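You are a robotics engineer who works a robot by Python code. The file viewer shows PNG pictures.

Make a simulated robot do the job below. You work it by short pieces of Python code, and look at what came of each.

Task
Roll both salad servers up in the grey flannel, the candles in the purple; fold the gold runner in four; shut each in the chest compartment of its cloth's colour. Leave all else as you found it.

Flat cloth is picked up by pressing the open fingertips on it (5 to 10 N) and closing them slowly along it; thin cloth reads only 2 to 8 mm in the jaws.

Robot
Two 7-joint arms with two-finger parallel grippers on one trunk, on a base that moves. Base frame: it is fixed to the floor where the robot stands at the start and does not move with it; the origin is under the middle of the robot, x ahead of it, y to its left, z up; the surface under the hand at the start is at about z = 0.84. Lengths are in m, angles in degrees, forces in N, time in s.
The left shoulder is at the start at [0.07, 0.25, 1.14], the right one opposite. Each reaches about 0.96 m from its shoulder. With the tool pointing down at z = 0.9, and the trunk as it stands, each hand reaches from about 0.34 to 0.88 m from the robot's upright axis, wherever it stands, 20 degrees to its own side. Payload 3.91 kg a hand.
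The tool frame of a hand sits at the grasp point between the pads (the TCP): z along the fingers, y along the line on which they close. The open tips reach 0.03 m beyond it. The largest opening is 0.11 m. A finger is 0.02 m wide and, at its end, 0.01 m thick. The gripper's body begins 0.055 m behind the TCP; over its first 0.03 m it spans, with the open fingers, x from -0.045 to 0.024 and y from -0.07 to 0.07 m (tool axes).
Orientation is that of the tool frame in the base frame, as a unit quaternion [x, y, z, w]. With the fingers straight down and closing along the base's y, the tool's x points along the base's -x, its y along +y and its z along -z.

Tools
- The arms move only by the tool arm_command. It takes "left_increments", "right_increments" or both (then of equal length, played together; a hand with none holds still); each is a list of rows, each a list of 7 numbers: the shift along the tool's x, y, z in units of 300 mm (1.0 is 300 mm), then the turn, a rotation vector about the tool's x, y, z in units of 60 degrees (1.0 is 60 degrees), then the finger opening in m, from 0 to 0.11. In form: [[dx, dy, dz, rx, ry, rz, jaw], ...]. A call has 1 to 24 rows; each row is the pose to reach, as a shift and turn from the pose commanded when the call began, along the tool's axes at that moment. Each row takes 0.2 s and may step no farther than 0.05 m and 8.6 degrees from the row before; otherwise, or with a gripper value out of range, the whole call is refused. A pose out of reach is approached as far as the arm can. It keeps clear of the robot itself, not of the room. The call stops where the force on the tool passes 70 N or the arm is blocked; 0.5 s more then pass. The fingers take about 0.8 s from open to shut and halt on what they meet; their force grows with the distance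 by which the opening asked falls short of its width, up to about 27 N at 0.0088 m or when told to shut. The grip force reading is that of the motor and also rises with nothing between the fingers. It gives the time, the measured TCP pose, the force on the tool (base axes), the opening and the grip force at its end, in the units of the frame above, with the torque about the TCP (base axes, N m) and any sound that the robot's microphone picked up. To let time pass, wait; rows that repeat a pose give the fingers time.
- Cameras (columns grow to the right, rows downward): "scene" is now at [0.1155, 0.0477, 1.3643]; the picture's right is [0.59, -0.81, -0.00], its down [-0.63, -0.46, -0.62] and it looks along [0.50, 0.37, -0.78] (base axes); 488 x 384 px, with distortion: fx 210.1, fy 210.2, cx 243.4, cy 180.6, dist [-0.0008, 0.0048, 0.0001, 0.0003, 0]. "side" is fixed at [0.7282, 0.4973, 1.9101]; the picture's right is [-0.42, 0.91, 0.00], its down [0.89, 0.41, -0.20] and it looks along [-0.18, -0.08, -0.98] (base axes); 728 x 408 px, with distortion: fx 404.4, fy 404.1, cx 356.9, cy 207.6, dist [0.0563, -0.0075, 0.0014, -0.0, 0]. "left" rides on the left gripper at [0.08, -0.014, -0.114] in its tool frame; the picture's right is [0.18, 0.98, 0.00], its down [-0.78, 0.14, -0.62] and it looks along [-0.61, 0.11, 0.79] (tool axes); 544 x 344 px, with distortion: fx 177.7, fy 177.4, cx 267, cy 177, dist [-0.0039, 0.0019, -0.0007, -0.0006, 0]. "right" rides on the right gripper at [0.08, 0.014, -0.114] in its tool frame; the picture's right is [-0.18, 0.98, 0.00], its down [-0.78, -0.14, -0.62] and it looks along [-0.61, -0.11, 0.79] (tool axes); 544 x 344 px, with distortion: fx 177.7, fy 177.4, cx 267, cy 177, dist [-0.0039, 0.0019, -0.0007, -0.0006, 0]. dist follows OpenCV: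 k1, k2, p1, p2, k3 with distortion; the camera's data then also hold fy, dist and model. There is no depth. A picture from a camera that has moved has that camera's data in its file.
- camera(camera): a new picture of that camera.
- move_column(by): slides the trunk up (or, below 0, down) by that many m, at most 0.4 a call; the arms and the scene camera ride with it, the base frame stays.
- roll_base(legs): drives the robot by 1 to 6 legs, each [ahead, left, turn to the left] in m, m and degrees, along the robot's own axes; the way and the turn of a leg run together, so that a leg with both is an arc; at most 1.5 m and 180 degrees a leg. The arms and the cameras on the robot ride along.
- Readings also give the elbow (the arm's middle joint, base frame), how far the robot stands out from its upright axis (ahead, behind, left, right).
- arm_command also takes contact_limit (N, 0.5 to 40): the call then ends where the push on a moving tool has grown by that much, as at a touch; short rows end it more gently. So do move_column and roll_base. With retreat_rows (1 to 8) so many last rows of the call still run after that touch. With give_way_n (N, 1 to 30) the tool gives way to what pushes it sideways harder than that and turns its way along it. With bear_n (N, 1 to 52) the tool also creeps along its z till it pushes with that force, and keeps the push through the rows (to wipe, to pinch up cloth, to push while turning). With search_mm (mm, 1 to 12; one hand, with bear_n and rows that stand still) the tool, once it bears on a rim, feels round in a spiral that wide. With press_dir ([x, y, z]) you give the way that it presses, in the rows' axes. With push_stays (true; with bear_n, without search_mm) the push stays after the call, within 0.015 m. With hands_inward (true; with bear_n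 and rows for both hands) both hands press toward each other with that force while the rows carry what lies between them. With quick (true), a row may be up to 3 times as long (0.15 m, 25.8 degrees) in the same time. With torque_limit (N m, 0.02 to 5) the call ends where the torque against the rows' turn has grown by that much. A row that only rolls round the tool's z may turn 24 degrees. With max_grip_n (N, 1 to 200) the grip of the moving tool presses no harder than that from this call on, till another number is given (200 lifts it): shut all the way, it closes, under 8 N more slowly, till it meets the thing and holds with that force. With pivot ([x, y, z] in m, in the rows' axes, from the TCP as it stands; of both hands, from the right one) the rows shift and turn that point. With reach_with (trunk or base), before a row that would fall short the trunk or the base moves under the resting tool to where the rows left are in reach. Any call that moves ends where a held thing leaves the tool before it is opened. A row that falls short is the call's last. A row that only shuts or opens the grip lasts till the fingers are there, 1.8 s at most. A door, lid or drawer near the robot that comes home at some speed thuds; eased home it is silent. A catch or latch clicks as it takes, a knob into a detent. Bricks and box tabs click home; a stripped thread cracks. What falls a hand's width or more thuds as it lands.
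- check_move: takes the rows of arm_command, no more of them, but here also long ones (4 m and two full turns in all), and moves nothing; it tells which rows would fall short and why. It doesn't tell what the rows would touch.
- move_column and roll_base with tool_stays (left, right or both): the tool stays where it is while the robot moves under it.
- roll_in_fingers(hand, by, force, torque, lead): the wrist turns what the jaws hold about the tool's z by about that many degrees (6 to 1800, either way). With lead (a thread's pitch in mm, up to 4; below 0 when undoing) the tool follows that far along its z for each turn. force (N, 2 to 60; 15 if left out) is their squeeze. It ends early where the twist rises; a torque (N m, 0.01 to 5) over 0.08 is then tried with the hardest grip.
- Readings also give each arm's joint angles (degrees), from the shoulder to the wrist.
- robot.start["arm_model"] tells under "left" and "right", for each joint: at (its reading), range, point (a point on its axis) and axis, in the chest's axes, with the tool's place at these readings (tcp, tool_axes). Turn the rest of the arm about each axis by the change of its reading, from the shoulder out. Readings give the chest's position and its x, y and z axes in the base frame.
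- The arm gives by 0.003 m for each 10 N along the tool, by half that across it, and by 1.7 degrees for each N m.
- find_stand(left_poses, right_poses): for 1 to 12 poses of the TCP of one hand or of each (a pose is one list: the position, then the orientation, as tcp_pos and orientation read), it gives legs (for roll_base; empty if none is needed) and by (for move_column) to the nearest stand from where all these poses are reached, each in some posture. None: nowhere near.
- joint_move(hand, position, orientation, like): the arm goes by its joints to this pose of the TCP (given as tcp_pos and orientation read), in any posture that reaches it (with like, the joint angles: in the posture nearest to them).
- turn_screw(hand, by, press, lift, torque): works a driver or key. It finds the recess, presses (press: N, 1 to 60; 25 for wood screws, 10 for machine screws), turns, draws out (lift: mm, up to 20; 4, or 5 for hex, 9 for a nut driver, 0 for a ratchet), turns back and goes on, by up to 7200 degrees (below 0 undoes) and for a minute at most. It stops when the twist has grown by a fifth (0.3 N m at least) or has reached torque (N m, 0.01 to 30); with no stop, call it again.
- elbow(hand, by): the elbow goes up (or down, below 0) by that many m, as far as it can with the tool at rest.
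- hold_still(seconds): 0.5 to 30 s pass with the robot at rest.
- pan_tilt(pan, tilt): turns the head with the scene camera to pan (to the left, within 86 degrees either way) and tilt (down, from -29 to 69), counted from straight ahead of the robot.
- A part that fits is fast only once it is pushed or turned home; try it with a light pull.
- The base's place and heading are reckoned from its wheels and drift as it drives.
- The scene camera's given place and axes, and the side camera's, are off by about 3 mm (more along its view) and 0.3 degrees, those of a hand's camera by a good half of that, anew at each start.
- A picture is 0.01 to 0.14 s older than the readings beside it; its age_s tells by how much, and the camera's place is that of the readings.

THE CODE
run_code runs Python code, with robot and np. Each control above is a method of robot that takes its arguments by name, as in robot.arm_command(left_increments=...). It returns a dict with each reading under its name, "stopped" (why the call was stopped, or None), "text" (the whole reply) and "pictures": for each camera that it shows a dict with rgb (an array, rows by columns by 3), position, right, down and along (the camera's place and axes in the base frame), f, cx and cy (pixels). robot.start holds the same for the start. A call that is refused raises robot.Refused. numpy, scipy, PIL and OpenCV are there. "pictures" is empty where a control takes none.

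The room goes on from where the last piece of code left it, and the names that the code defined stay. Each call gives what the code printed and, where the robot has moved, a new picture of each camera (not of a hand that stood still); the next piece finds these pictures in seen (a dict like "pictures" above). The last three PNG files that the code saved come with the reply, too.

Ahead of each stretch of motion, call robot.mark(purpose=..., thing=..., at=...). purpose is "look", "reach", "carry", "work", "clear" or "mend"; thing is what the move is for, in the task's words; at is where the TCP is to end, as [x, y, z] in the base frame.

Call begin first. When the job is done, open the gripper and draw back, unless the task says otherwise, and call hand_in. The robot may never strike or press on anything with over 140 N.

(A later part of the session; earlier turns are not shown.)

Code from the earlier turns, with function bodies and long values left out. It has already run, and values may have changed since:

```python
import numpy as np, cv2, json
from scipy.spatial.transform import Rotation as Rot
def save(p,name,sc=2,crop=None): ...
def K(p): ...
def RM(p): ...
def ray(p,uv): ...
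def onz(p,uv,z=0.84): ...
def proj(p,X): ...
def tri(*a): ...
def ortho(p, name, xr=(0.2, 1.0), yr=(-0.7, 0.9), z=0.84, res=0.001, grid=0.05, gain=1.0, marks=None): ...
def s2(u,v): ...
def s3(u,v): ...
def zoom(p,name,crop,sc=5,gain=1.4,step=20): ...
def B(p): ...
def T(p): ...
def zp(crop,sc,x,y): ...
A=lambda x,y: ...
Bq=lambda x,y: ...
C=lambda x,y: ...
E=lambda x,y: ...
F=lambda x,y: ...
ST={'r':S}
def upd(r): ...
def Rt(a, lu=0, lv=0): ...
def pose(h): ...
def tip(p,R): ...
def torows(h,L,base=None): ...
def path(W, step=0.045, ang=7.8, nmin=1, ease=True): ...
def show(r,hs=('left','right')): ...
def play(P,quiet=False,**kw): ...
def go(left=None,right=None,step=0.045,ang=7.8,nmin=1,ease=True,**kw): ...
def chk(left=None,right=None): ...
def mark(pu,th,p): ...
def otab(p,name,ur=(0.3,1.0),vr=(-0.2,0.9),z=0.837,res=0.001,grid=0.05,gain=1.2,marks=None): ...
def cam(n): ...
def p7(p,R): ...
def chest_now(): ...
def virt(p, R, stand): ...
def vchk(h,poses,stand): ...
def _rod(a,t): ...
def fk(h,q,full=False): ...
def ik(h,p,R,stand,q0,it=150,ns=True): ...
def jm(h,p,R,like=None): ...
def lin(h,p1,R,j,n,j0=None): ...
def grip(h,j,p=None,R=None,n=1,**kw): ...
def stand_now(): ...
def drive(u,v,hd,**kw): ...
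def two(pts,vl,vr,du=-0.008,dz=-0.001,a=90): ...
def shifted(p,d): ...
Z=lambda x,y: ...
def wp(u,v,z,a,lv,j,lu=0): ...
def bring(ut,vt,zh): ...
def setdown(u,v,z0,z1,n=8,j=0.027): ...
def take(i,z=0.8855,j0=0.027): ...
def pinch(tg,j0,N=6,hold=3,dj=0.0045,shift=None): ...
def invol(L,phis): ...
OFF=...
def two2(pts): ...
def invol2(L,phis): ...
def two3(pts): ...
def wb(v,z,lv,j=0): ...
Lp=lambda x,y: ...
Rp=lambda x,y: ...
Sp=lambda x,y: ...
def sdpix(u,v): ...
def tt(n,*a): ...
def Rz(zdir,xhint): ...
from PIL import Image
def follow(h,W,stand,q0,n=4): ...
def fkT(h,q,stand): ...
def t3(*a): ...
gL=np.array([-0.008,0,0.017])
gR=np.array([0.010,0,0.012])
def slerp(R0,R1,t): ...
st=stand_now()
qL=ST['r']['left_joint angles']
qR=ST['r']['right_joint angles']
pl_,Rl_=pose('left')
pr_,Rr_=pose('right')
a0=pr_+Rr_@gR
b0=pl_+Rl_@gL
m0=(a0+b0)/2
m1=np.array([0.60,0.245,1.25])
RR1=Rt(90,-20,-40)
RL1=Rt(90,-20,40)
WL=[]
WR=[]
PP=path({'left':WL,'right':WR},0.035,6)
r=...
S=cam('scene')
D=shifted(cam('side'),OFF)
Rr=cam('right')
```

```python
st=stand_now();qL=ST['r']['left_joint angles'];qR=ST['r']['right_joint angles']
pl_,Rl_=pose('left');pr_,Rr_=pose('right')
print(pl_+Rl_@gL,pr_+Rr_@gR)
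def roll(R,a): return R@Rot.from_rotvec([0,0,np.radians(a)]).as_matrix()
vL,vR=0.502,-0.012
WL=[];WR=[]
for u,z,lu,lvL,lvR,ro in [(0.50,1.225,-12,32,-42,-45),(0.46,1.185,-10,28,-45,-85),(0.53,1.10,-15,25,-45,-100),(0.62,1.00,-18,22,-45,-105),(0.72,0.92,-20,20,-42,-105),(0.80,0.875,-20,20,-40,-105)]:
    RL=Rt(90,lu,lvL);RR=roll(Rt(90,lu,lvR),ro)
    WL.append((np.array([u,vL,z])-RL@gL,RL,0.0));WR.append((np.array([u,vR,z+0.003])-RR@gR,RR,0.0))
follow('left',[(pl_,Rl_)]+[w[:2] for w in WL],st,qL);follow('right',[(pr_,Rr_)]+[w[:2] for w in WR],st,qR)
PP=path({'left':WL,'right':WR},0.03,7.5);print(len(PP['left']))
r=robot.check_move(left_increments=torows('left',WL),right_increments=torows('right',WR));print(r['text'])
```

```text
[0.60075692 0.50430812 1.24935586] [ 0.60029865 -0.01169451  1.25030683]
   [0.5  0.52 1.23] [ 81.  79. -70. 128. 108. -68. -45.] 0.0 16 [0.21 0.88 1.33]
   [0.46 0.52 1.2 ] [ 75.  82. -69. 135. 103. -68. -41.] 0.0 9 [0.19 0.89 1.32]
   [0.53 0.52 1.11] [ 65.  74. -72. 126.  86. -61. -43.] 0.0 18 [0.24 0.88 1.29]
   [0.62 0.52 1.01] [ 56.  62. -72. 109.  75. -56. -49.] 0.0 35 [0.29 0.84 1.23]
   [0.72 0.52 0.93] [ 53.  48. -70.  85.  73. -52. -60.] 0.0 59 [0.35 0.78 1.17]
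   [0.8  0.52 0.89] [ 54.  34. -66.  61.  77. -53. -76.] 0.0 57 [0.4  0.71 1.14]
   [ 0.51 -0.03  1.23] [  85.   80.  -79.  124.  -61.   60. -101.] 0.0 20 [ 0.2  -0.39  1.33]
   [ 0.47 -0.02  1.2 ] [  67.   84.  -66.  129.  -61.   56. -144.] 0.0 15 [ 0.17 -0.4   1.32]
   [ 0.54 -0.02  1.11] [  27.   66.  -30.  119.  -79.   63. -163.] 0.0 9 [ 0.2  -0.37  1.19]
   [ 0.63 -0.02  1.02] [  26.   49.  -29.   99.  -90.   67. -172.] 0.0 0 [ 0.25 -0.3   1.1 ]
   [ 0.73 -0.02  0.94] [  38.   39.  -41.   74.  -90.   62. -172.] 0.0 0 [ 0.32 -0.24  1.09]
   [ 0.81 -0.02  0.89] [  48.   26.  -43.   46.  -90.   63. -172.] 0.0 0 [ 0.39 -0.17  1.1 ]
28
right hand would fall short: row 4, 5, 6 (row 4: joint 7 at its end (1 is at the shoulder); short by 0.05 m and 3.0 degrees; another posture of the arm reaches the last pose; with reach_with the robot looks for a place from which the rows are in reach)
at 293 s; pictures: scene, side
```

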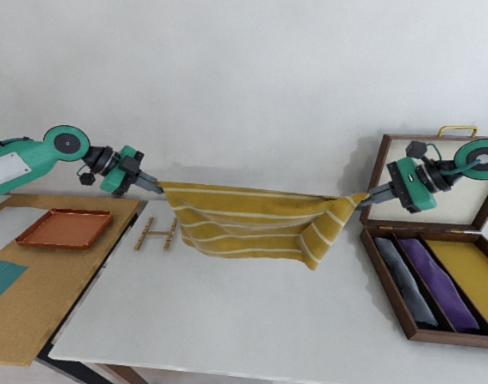

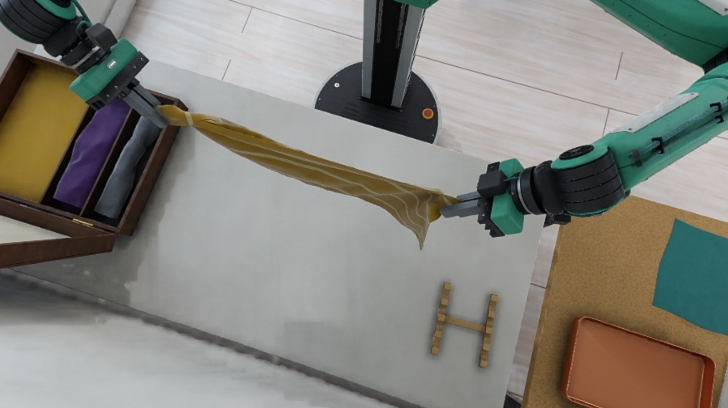

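```python
WL=[];WR=[]
for u,z,lu,lvL,lvR,ro in [(0.51,1.225,-14,32,-42,-40),(0.47,1.185,-12,28,-45,-75),(0.54,1.10,-18,25,-45,-85),(0.63,1.00,-22,22,-45,-85),(0.72,0.92,-25,20,-42,-80),(0.80,0.875,-28,20,-40,-72)]:
    RL=Rt(90,lu,lvL);RR=roll(Rt(90,lu,lvR),ro)
    WL.append((np.array([u,vL,z])-RL@gL,RL,0.0));WR.append((np.array([u,vR,z+0.003])-RR@gR,RR,0.0))
follow('right',[(pr_,Rr_)]+[w[:2] for w in WR],st,qR)
def lowest(p,R,j=0.0):
    pts=[[x,y,z] for x in(-0.045,0.024) for y in(-0.07,0.07) for z in(-0.055,-0.085)]+[[0.10,y,-0.114] for y in(-0.035,0.035)]+[[x,y,0.03] for x in(-0.01,0.01) for y in(-j/2-0.01,j/2+0.01)]
    X=p+np.array(pts)@R.T;return X[:8,2].min().round(3),X[8:10,2].min().round(3),X[10:,2].min().round(3)
print(lowest(*WL[-1]),lowest(*WR[-1]))
PP=path({'left':WL,'right':WR},0.03,7.5);print(len(PP['left']))
r=robot.check_move(left_increments=torows('left',WL),right_increments=torows('right',WR));print(r['text'])
if 'every row' in r['text']:
    mark('work','gold runner: lay it out flat on the table',WL[-1][0])
    n=len(PP['left'])
    r=play(PP)
    S=cam('scene');Image.fromarray(S['rgb']).resize((976,768),Image.LANCZOS).save('s.png')
    D=shifted(cam('side'),OFF);otab(D,'d.png',(0.35,0.95),(-0.2,0.7),z=0.843)
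```

```text
[ 0.52 -0.03  1.23] [ 85.  79. -79. 124. -62.  59. -97.] 0.0 20 [ 0.2  -0.39  1.33]
   [ 0.48 -0.02  1.2 ] [  69.   84.  -69.  129.  -62.   55. -135.] 0.0 15 [ 0.17 -0.4   1.32]
   [ 0.55 -0.02  1.11] [  39.   72.  -47.  118.  -75.   53. -152.] 0.0 20 [ 0.21 -0.38  1.23]
   [ 0.64 -0.02  1.01] [  28.   50.  -32.   98.  -88.   62. -165.] 0.0 7 [ 0.25 -0.3   1.11]
   [ 0.73 -0.02  0.93] [  37.   40.  -41.   75.  -89.   57. -172.] 0.0 0 [ 0.31 -0.25  1.09]
   [ 0.81 -0.02  0.89] [  45.   28.  -41.   50.  -90.   57. -172.] 0.0 0 [ 0.38 -0.18  1.09]
(np.float64(0.892), np.float64(0.935), np.float64(0.854)) (np.float64(0.872), np.float64(0.915), np.float64(0.859))
26
right hand would fall short: row 6 (row 6: joint 7 at its end (1 is at the shoulder); short by 0.089 m and 6.0 degrees; another posture of the arm reaches the last pose; with reach_with the robot looks for a place from which the rows are in reach)
at 293 s; pictures: scene, side
```

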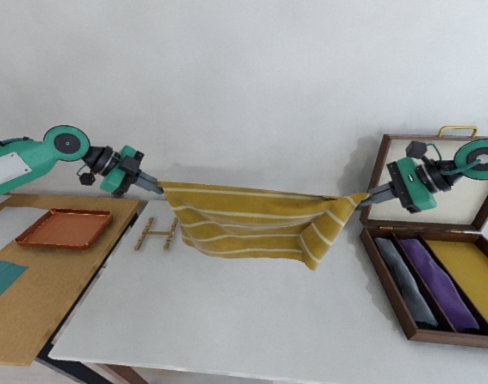

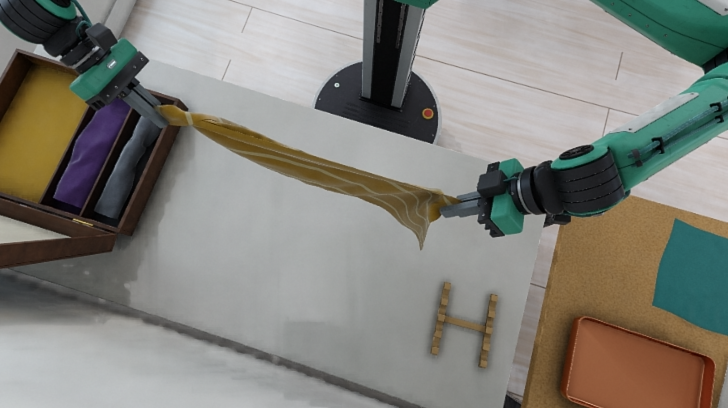

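```python
WL=[];WR=[]
for u,z,lu,lvL,lvR,ro in [(0.51,1.225,-14,32,-42,-40),(0.47,1.185,-12,28,-45,-75),(0.54,1.10,-18,25,-45,-82),(0.63,1.00,-22,22,-44,-74),(0.72,0.92,-25,20,-41,-64),(0.80,0.875,-28,20,-38,-54)]:
    RL=Rt(90,lu,lvL);RR=roll(Rt(90,lu,lvR),ro)
    WL.append((np.array([u,vL,z])-RL@gL,RL,0.0));WR.append((np.array([u,vR,z+0.003])-RR@gR,RR,0.0))
print(lowest(*WL[-1]),lowest(*WR[-1]))
PP=path({'left':WL,'right':WR},0.03,7.5);print(len(PP['left']))
r=robot.check_move(left_increments=torows('left',WL),right_increments=torows('right',WR));print(r['text'])
if 'every row' in r['text']:
    mark('work','gold runner: lay it out flat on the table',WL[-1][0])
    r=play(PP)
    S=cam('scene');Image.fromarray(S['rgb']).resize((976,768),Image.LANCZOS).save('s.png')
    D=shifted(cam('side'),OFF);otab(D,'d.png',(0.35,0.95),(-0.2,0.7),z=0.843)
```

```text
(np.float64(0.892), np.float64(0.935), np.float64(0.854)) (np.float64(0.874), np.float64(0.935), np.float64(0.858))
26
every row is in reach
left p [0.7932 0.5154 0.8868] z [ 0.44 -0.34 -0.83] az 80.2 w 0.0019 g 26.7 F [-0.  -0.3  0.2] J [64.6, 40.7, -91.4, 68.7, 85.0, -32.7, -68.9]
right p [ 0.8038 -0.0226  0.8873] z [ 0.37  0.62 -0.7 ] az 152.7 w 0.0027 g 26.8 F [ 0.1  1.4 -0.1] J [62.4, 37.1, -88.7, 55.1, -50.5, 37.1, -167.8]
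t 299.9 stopped None
  | left joints allow a turn about the tool's z of: [100.0, -240.0]
  | right joints allow a turn about the tool's z of: [360.0, -10.0]
at 300 s; pictures: scene, right, left, side, s.png, d.png
```

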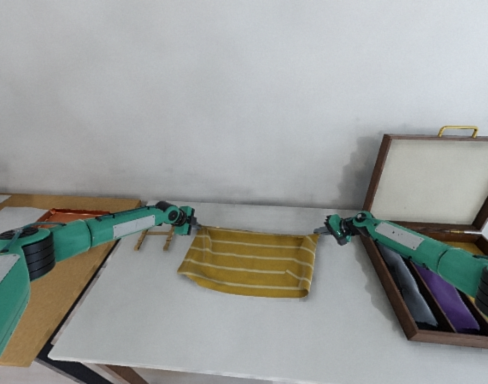

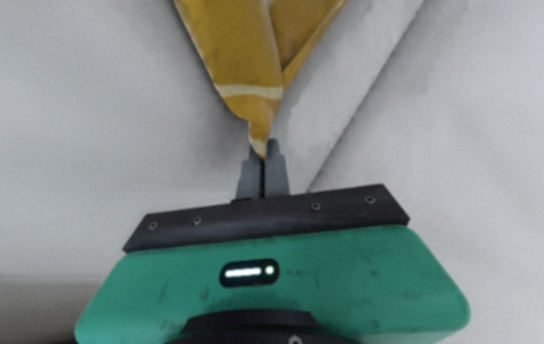

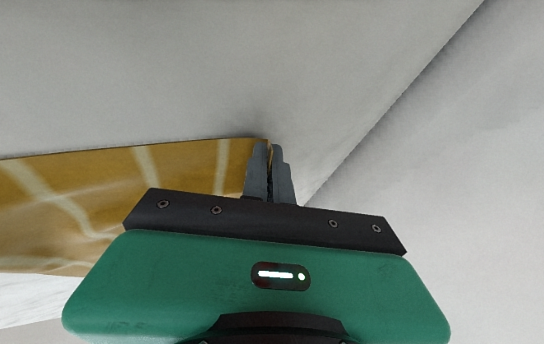

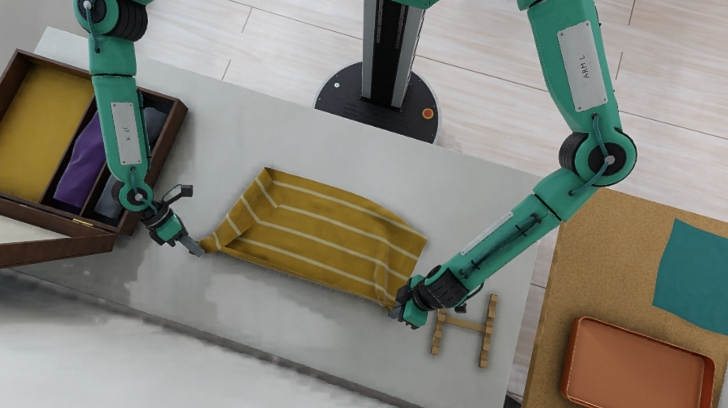

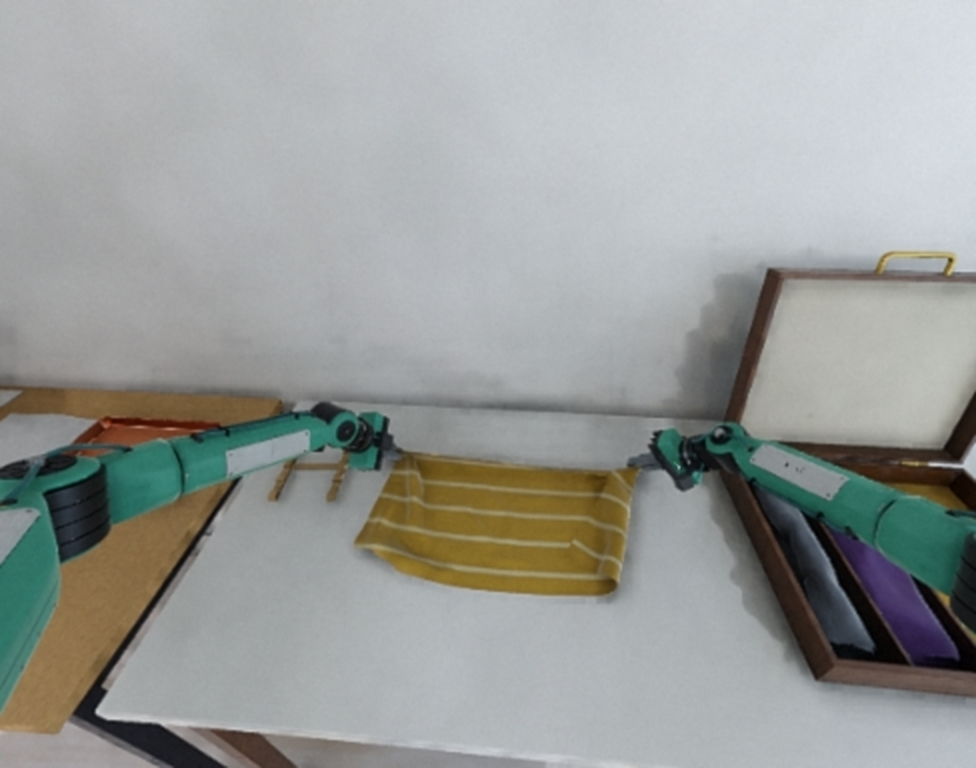

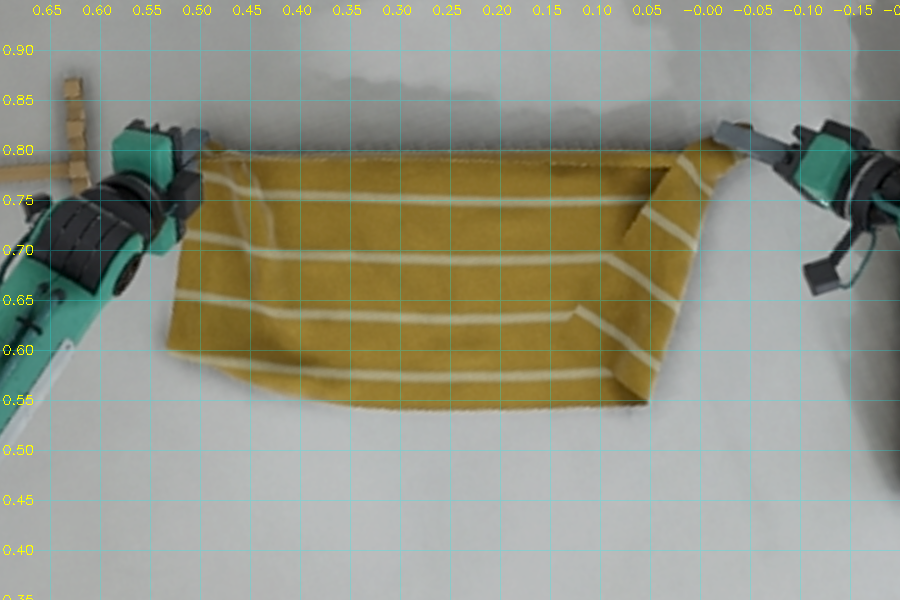

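```python
pr_,Rr_=pose('right')
mark('mend','gold runner: let go of the twisted corner',(0.78,-0.04,0.97))
play({'right':[(pr_,Rr_,0.015),(pr_,Rr_,0.03)]},quiet=True)
r=go(right=[(pr_-0.035*Rr_[:,2]+[0,0,0.004],Rr_,0.032),((0.76,-0.055,0.975),Rt(100,-15,-18),0.032)])
D=shifted(cam('side'),OFF);otab(D,'d.png',(0.45,0.92),(-0.15,0.3),z=0.843,res=0.0005)
Rr=cam('right');Image.fromarray(Rr['rgb']).resize((1088,688),Image.LANCZOS).save('r.png')
```

```text
right p [ 0.7601 -0.0549  0.9757] z [ 0.25  0.31 -0.92] az 104.5 w 0.0304 g 0.1 F [ 0.1  1.1 -0.4] J [93.0, 41.8, -124.3, 77.1, -67.2, 37.6, -79.1]
t 304.1 stopped None
  | right joints allow a turn about the tool's z of: [260.0, -90.0]
at 304 s; pictures: scene, right, side, d.png, r.png
```

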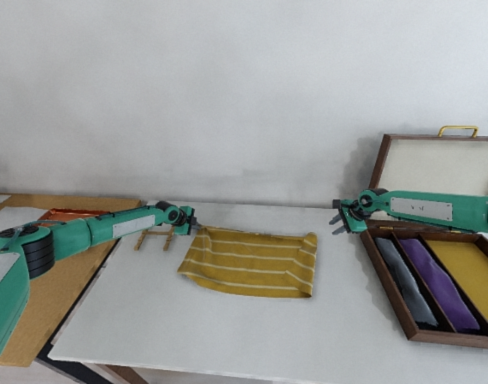

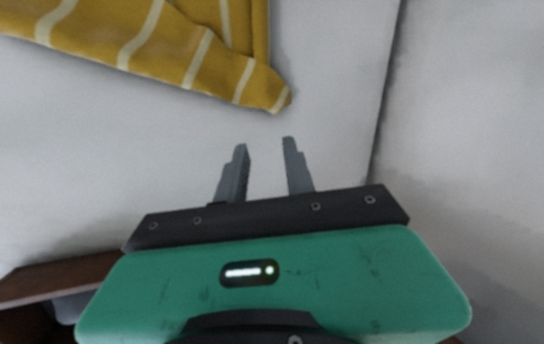

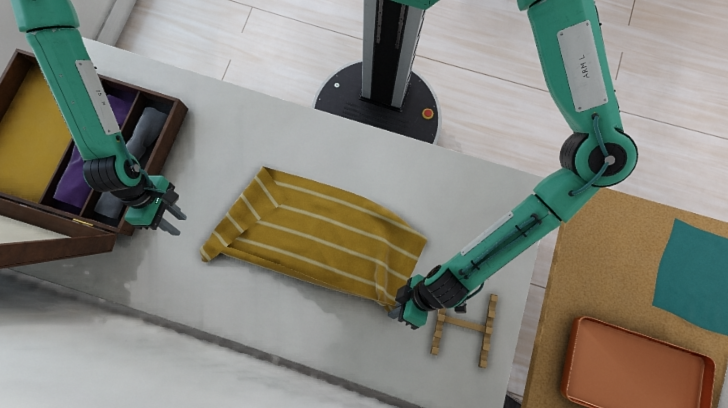

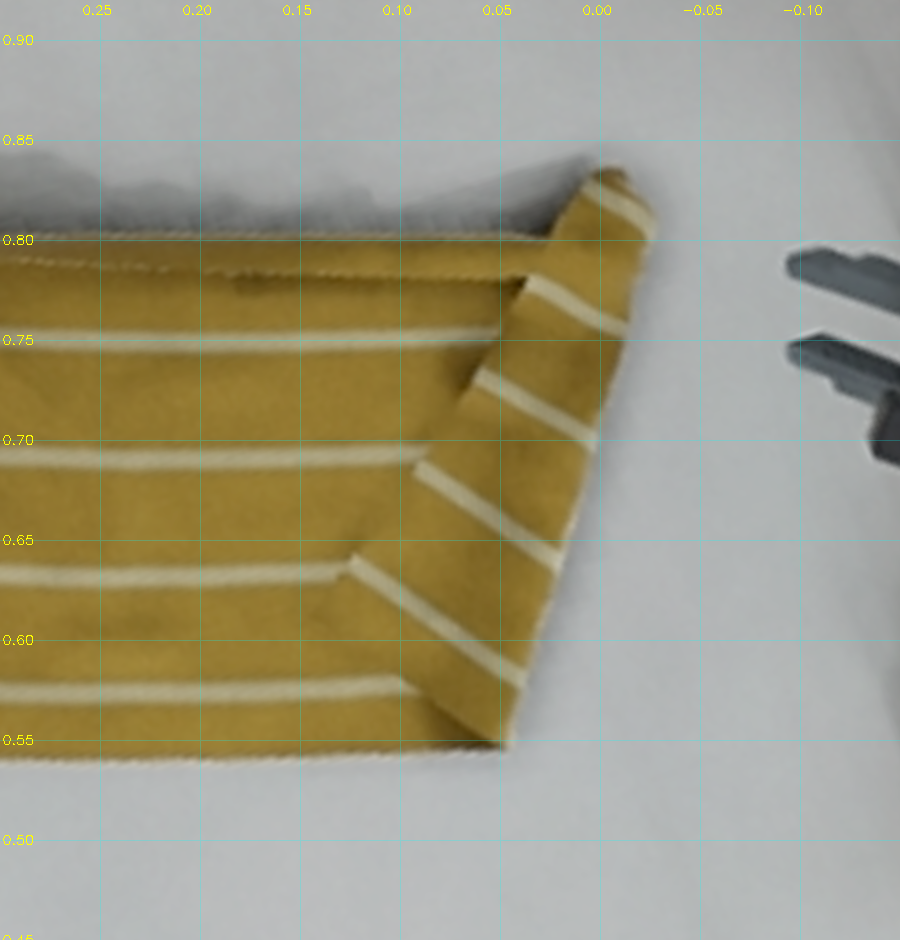

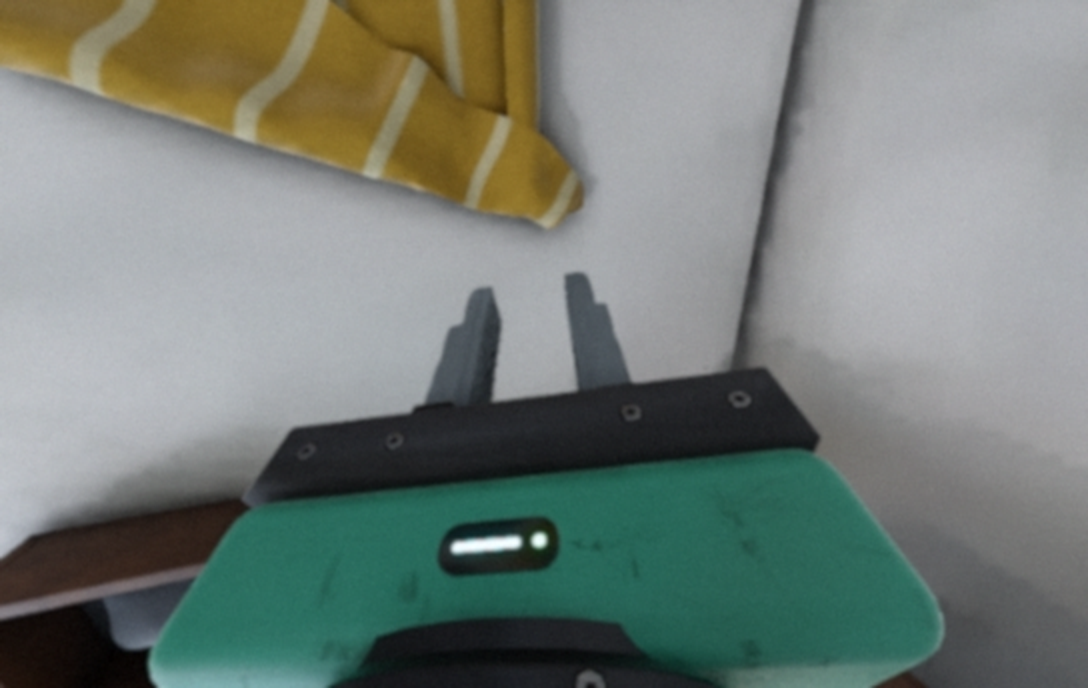

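```python
Rr=cam('right');D=shifted(cam('side'),OFF);S=cam('scene')
zoom(Rr,'r.png',(190,10,320,130),sc=8,gain=1.3,step=10)
zoom(D,'d.png',(190,215,250,275),sc=15,gain=1.4,step=5)
zoom(S,'s.png',(280,215,335,275),sc=15,gain=1.4,step=5)
```

```text
at 304 s; pictures: r.png, d.png, s.png
```

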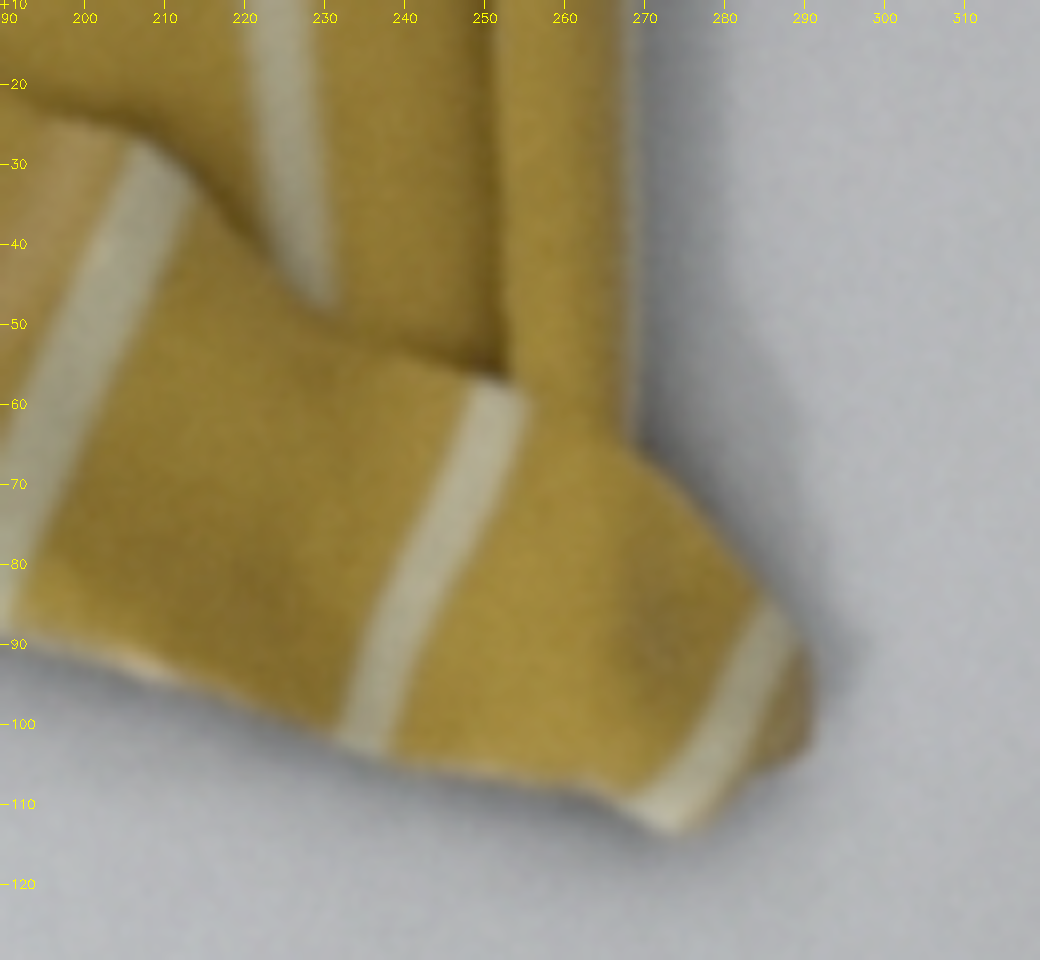

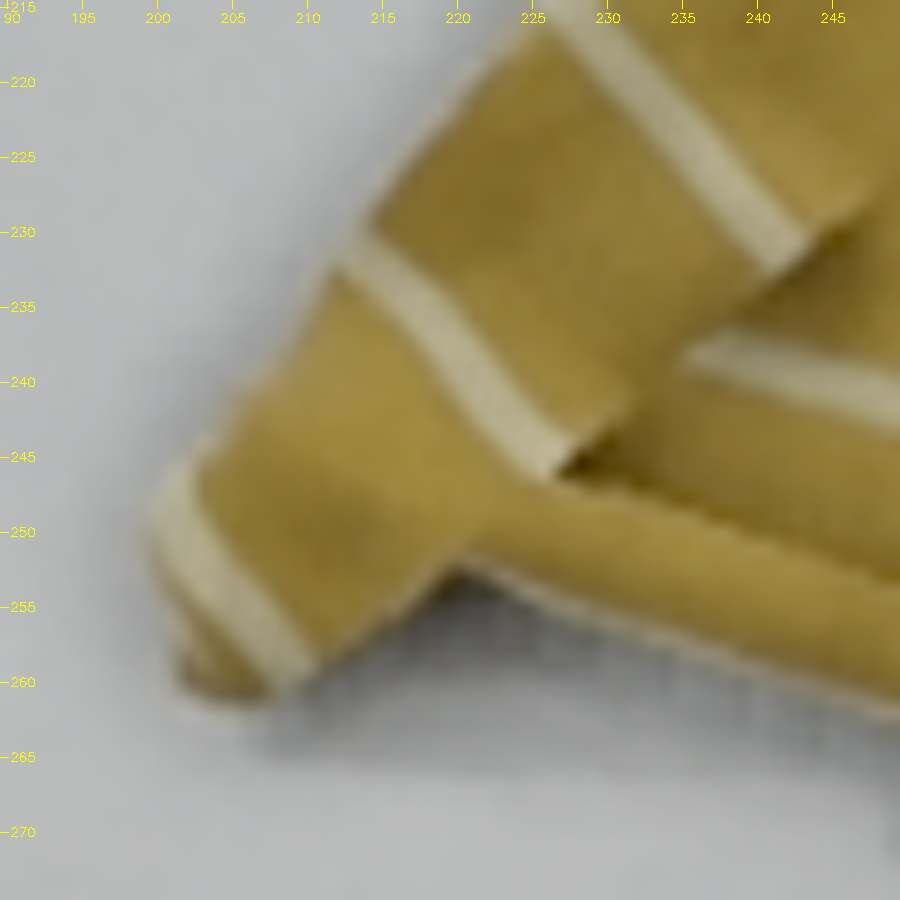

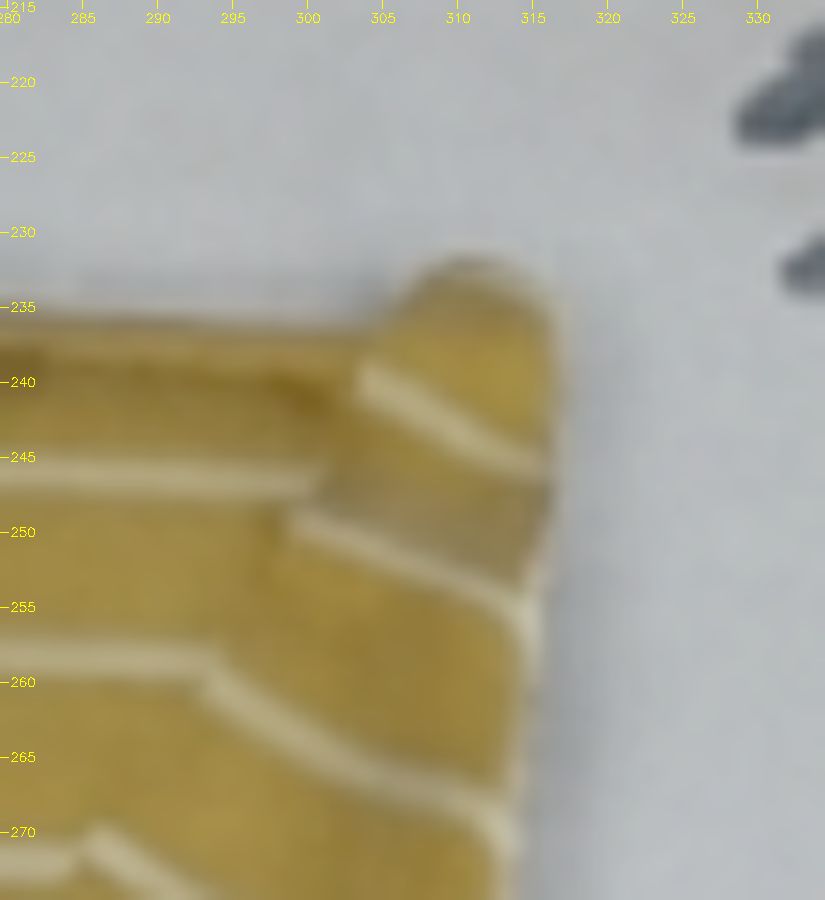

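```python
for n,a,b in [('s1 left',(286,86),(209.5,259.5)),('s1 right',(272,112),(200.5,247)),('tip',(290,102),(202,260)),('crook',(269,66),(220.5,251.5)),('s2 left',(252,58),(226.5,245.5)),('s2 right',(235,103),(213,231)),('s3 left',(210,30),(242.5,231.5))]:
    print(n,*t3((Rr,a),(D,b)))
zoom(D,'d.png',(230,150,450,320),sc=5,gain=1.4,step=20)
Lc=cam('left');Image.fromarray(Lc['rgb']).resize((1088,688),Image.LANCZOS).save('l.png')
zoom(S,'s.png',(165,215,255,305),sc=10,gain=1.4,step=10)
```

```text
s1 left [0.8223 0.0167 0.8582] [0.0054, 0.0054]
s1 right [ 0.8    -0.0151  0.8654] [0.0046, 0.0046]
tip [ 0.8301 -0.0027  0.8532] [0.005, 0.005]
crook [0.7953 0.0376 0.8681] [0.004, 0.004]
s2 left [0.7758 0.0453 0.8664] [0.0044, 0.0044]
s2 right [ 0.7521 -0.0028  0.865 ] [0.0035, 0.0035]
s3 left [0.7304 0.0694 0.8659] [0.003, 0.003]
at 304 s; pictures: d.png, l.png, s.png
```

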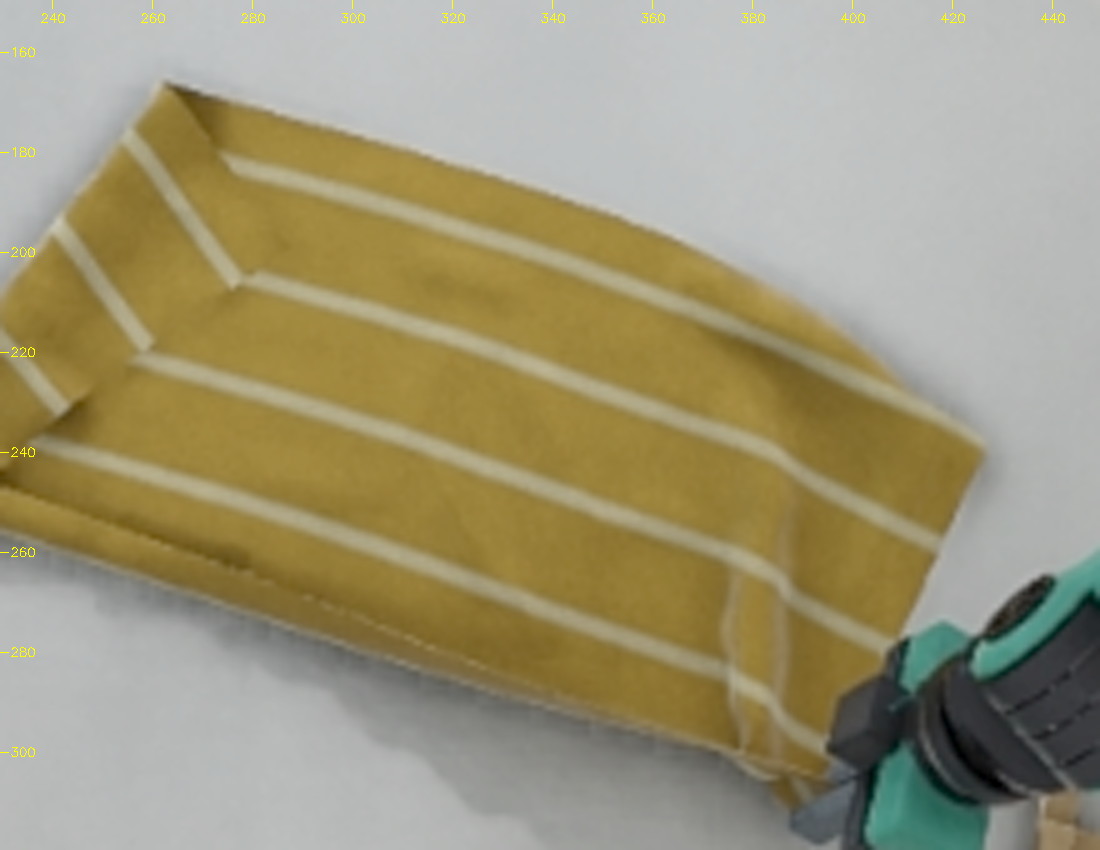

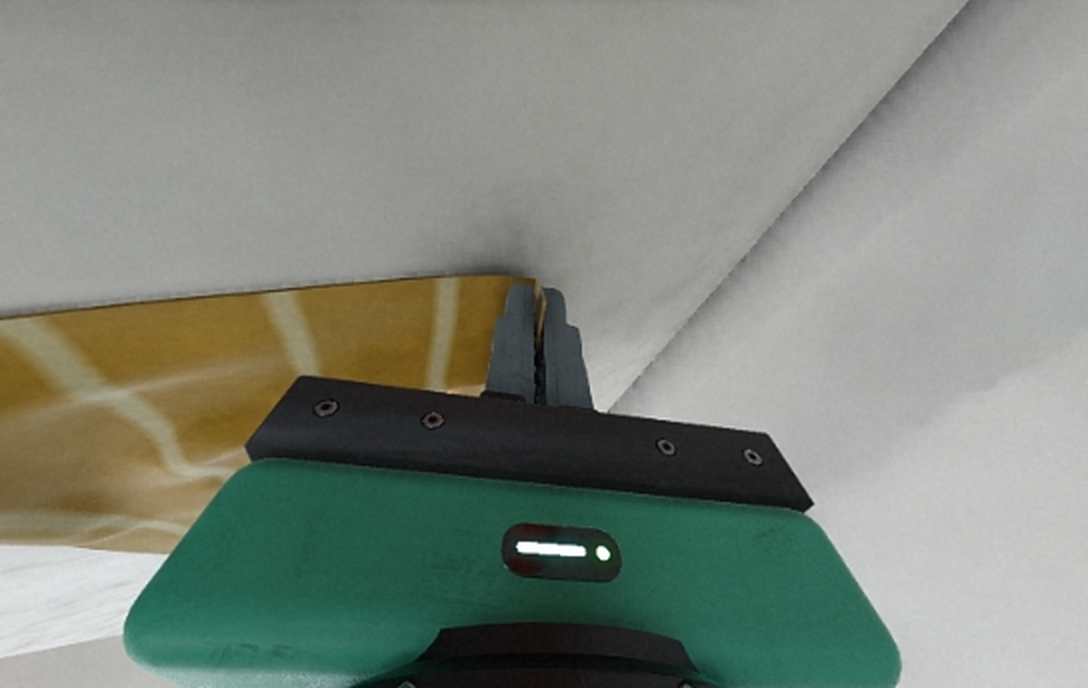

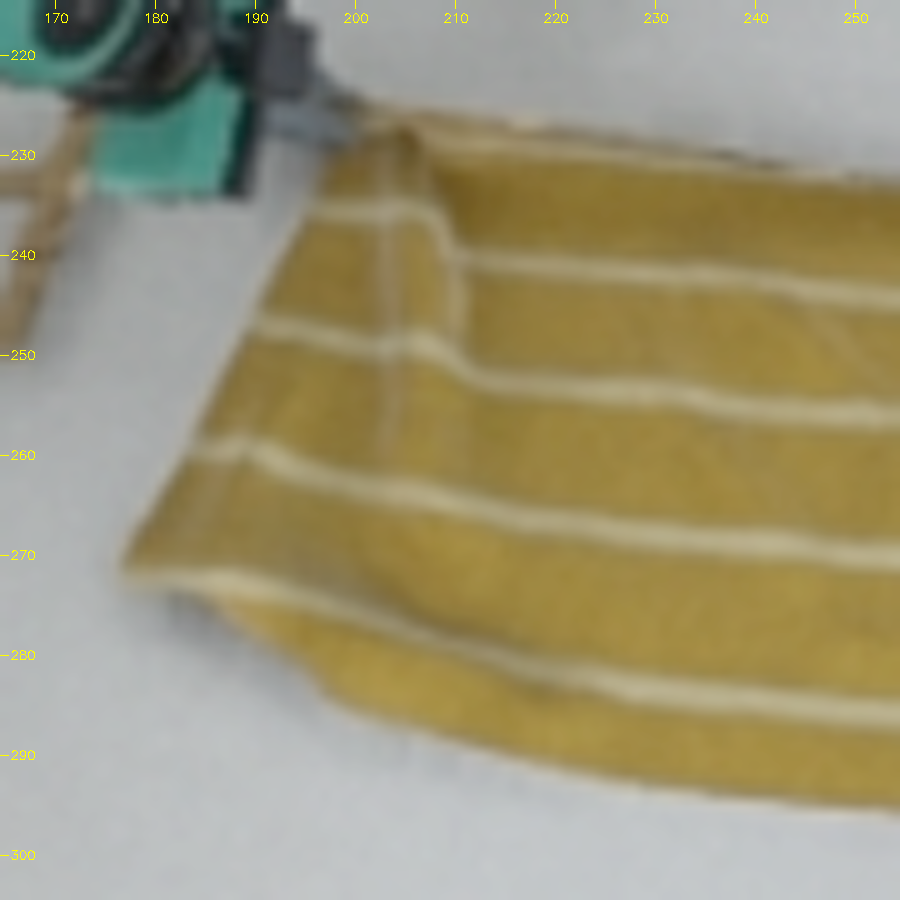

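```python
for n,a,z in [('s1 left',(286,86),0.852),('s1 right',(272,112),0.857),('tip',(290,102),0.846),('tip2',(290,93),0.846),('crook',(269,66),0.860),('s2 left',(252,58),0.86)]:
    print(n,T(onz(Rr,a,z)).round(4))
otab(Rr,'r.png',(0.72,0.87),(-0.06,0.09),z=0.85,res=0.0002,grid=0.01)
st=stand_now();qR=ST['r']['right_joint angles'];pr_,Rr_=pose('right')
q=follow('right',[(pr_,Rr_),((0.78,-0.03,0.96),Rt(20,-8,-5)),((0.80,-0.01,0.94),Rt(-50,-4,0)),((0.815,0.0,0.88),Rt(-115,0,0))],st,qR)
```

```text
s1 left [0.8198 0.0203 0.852 ]
s1 right [ 0.7986 -0.0126  0.857 ]
tip [8.287e-01 7.000e-04 8.460e-01]
tip2 [0.8283 0.0124 0.846 ]
crook [0.7938 0.0409 0.86  ]
s2 left [0.7728 0.0482 0.86  ]
   [ 0.78 -0.03  0.96] [ 74.  35. -90.  66. -98.  67.  11.] 0.0 48 [ 0.44 -0.22  1.24]
   [ 0.8  -0.01  0.94] [  73.   26.  -91.   54. -100.   71.   79.] 0.0 44 [ 0.46 -0.16  1.23]
   [0.82 0.   0.88] [ 69.  15. -89.  32. -98.  71. 133.] 0.0 30 [ 0.48 -0.09  1.19]
at 304 s; pictures: r.png
```

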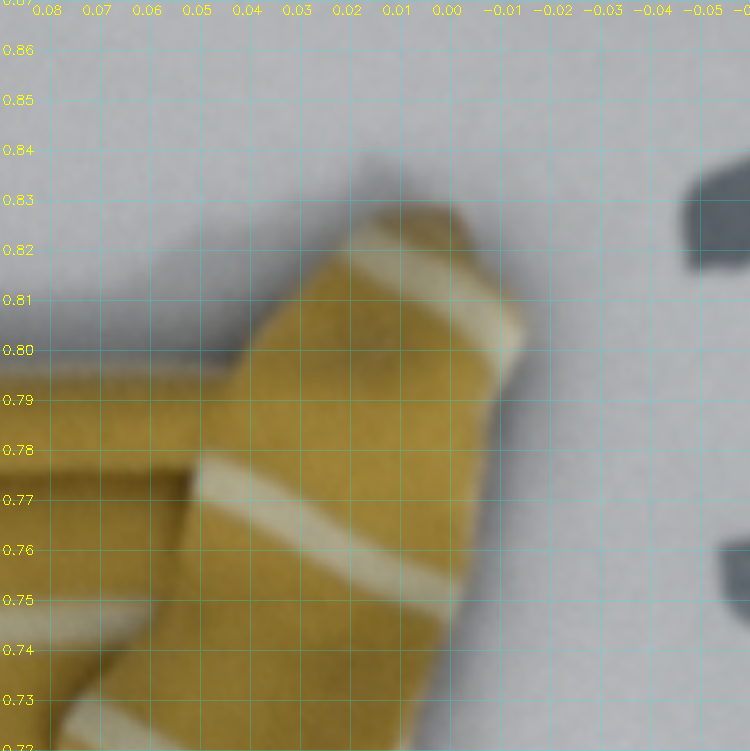

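```python
pc=np.array([0.8185,0.008,0.877]);Rc=Rt(-118,0,0)
W=[((0.785,-0.03,0.955),Rt(25,-8,-8),0.029),((0.808,-0.003,0.93),Rt(-60,-3,-2),0.029),((0.8185,0.008,0.905),Rt(-116,0,0),0.029)]
mark('mend','gold runner: take the corner afresh',pc)
r=go(right=W,ang=8.3)
Rr=cam('right');otab(Rr,'r.png',(0.74,0.89),(-0.06,0.09),z=0.85,res=0.0002,grid=0.01)
zoom(Rr,'r2.png',(190,60,350,200),sc=6,gain=1.3,step=10)
```

```text
right p [0.8181 0.008  0.905 ] z [-0. -0. -1.] az -115.8 w 0.0304 g 0.0 F [-0.   0.5  0.4] J [82.5, 14.9, -125.0, 41.1, -65.3, 60.6, 137.4]
t 311.3 stopped None
  | right joints allow a turn about the tool's z of: [40.0, -310.0]
at 311 s; pictures: scene, right, side, r.png, r2.png
```

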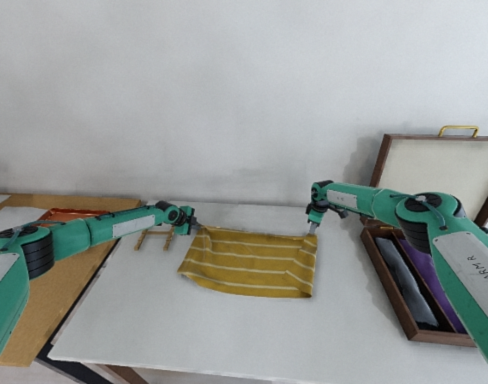

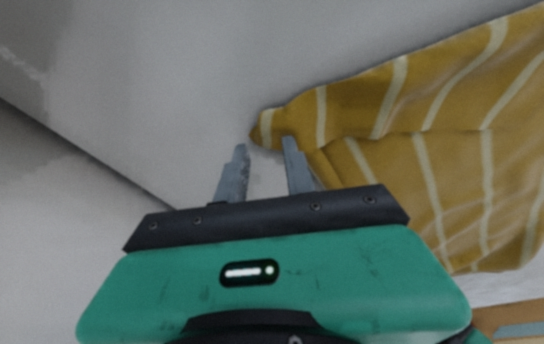

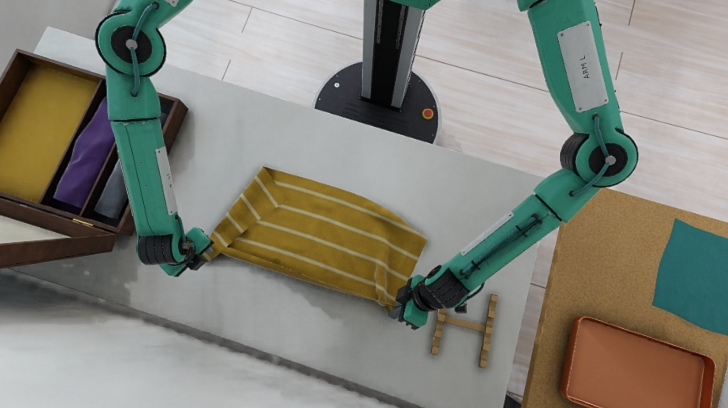

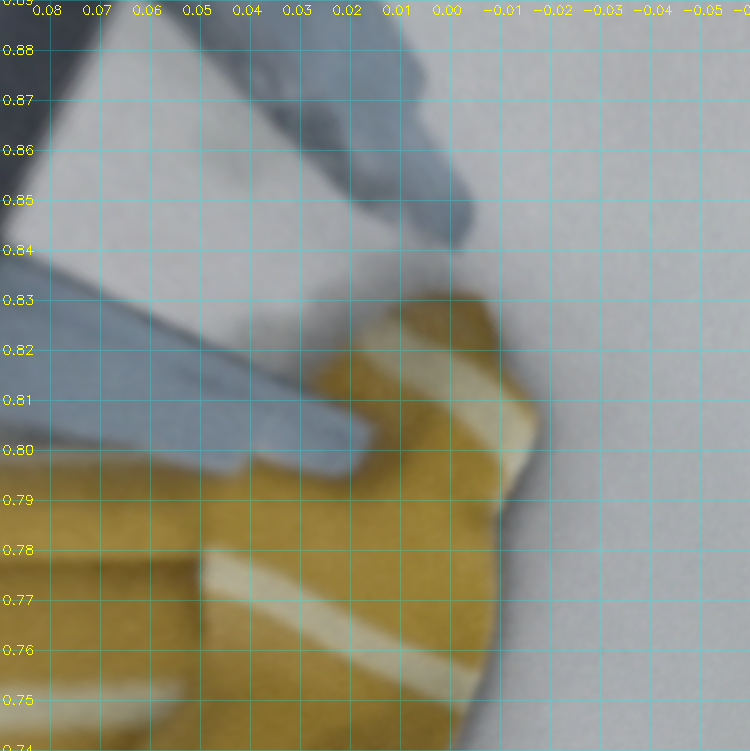

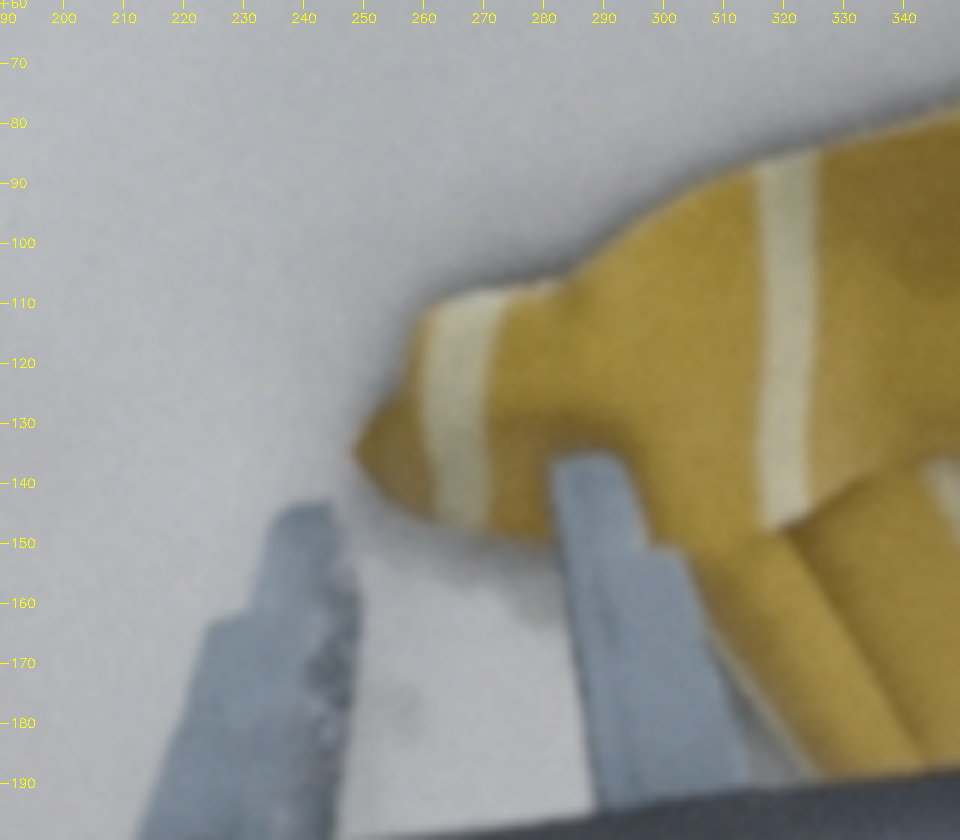

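```python
pc=np.array([0.8205,0.0055,0.8785]);Rc=Rt(-116,0,0)
r=go(right=[(pc,Rc,0.029)],nmin=3)
r=pinch({'right':(pc,Rc)},0.029,N=6)
Rr=cam('right');zoom(Rr,'r2.png',(190,60,380,200),sc=5,gain=1.3,step=10)
```

```text
right p [0.8207 0.0055 0.8786] z [-0. -0. -1.] az -115.8 w 0.0304 g 0.1 F [-0.2  0.   0.6] J [78.8, 12.8, -124.2, 34.9, -64.7, 60.4, 134.2]
t 312.2 stopped None
  | right joints allow a turn about the tool's z of: [40.0, -300.0]
right p [0.8204 0.0059 0.8752] z [ 0.  0. -1.] az -116.5 w 0.0 g 12.5 F [-1.2  1.7  6.3] J [78.1, 12.4, -123.9, 33.7, -64.7, 60.3, 134.3]
t 320.1 stopped None
  | right joints allow a turn about the tool's z of: [40.0, -300.0]
at 320 s; pictures: scene, right, side, r2.png
```

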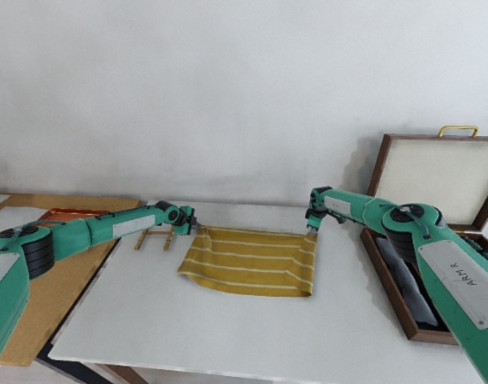

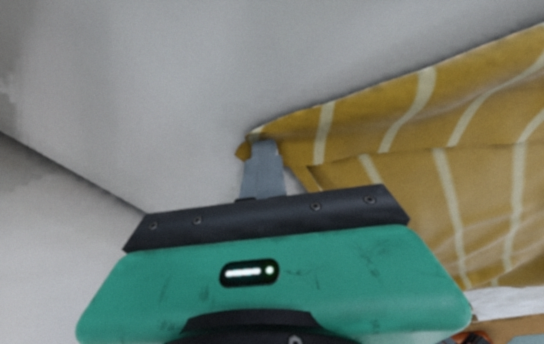

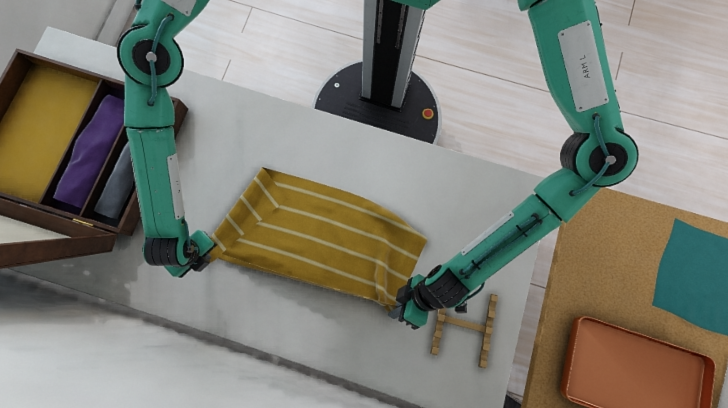

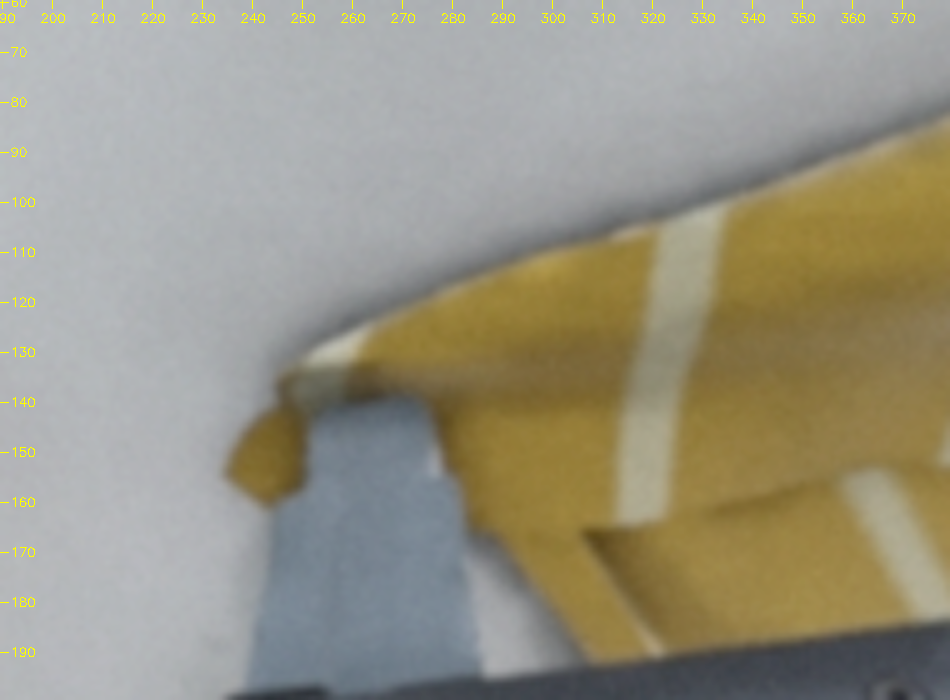

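```python
mark('mend','gold runner: pinch the corner again',(0.826,0.003,0.905))
r=go(right=[((0.8205,0.0055,0.888),Rc,0.0),((0.826,0.003,0.908),Rc,0.032)],nmin=4)
Rr=cam('right');otab(Rr,'r.png',(0.74,0.89),(-0.06,0.09),z=0.848,res=0.0002,grid=0.01)
zoom(Rr,'r2.png',(190,60,380,200),sc=5,gain=1.3,step=10)
```

```text
right p [0.8261 0.0023 0.9049] z [-0. -0. -1.] az -115.7 w 0.0323 g 0.1 F [-0.1  0.3  0.2] J [81.3, 14.0, -123.8, 37.1, -65.0, 62.0, 134.7]
t 321.1 stopped None
  | right joints allow a turn about the tool's z of: [40.0, -300.0]
at 321 s; pictures: scene, right, side, r.png, r2.png
```

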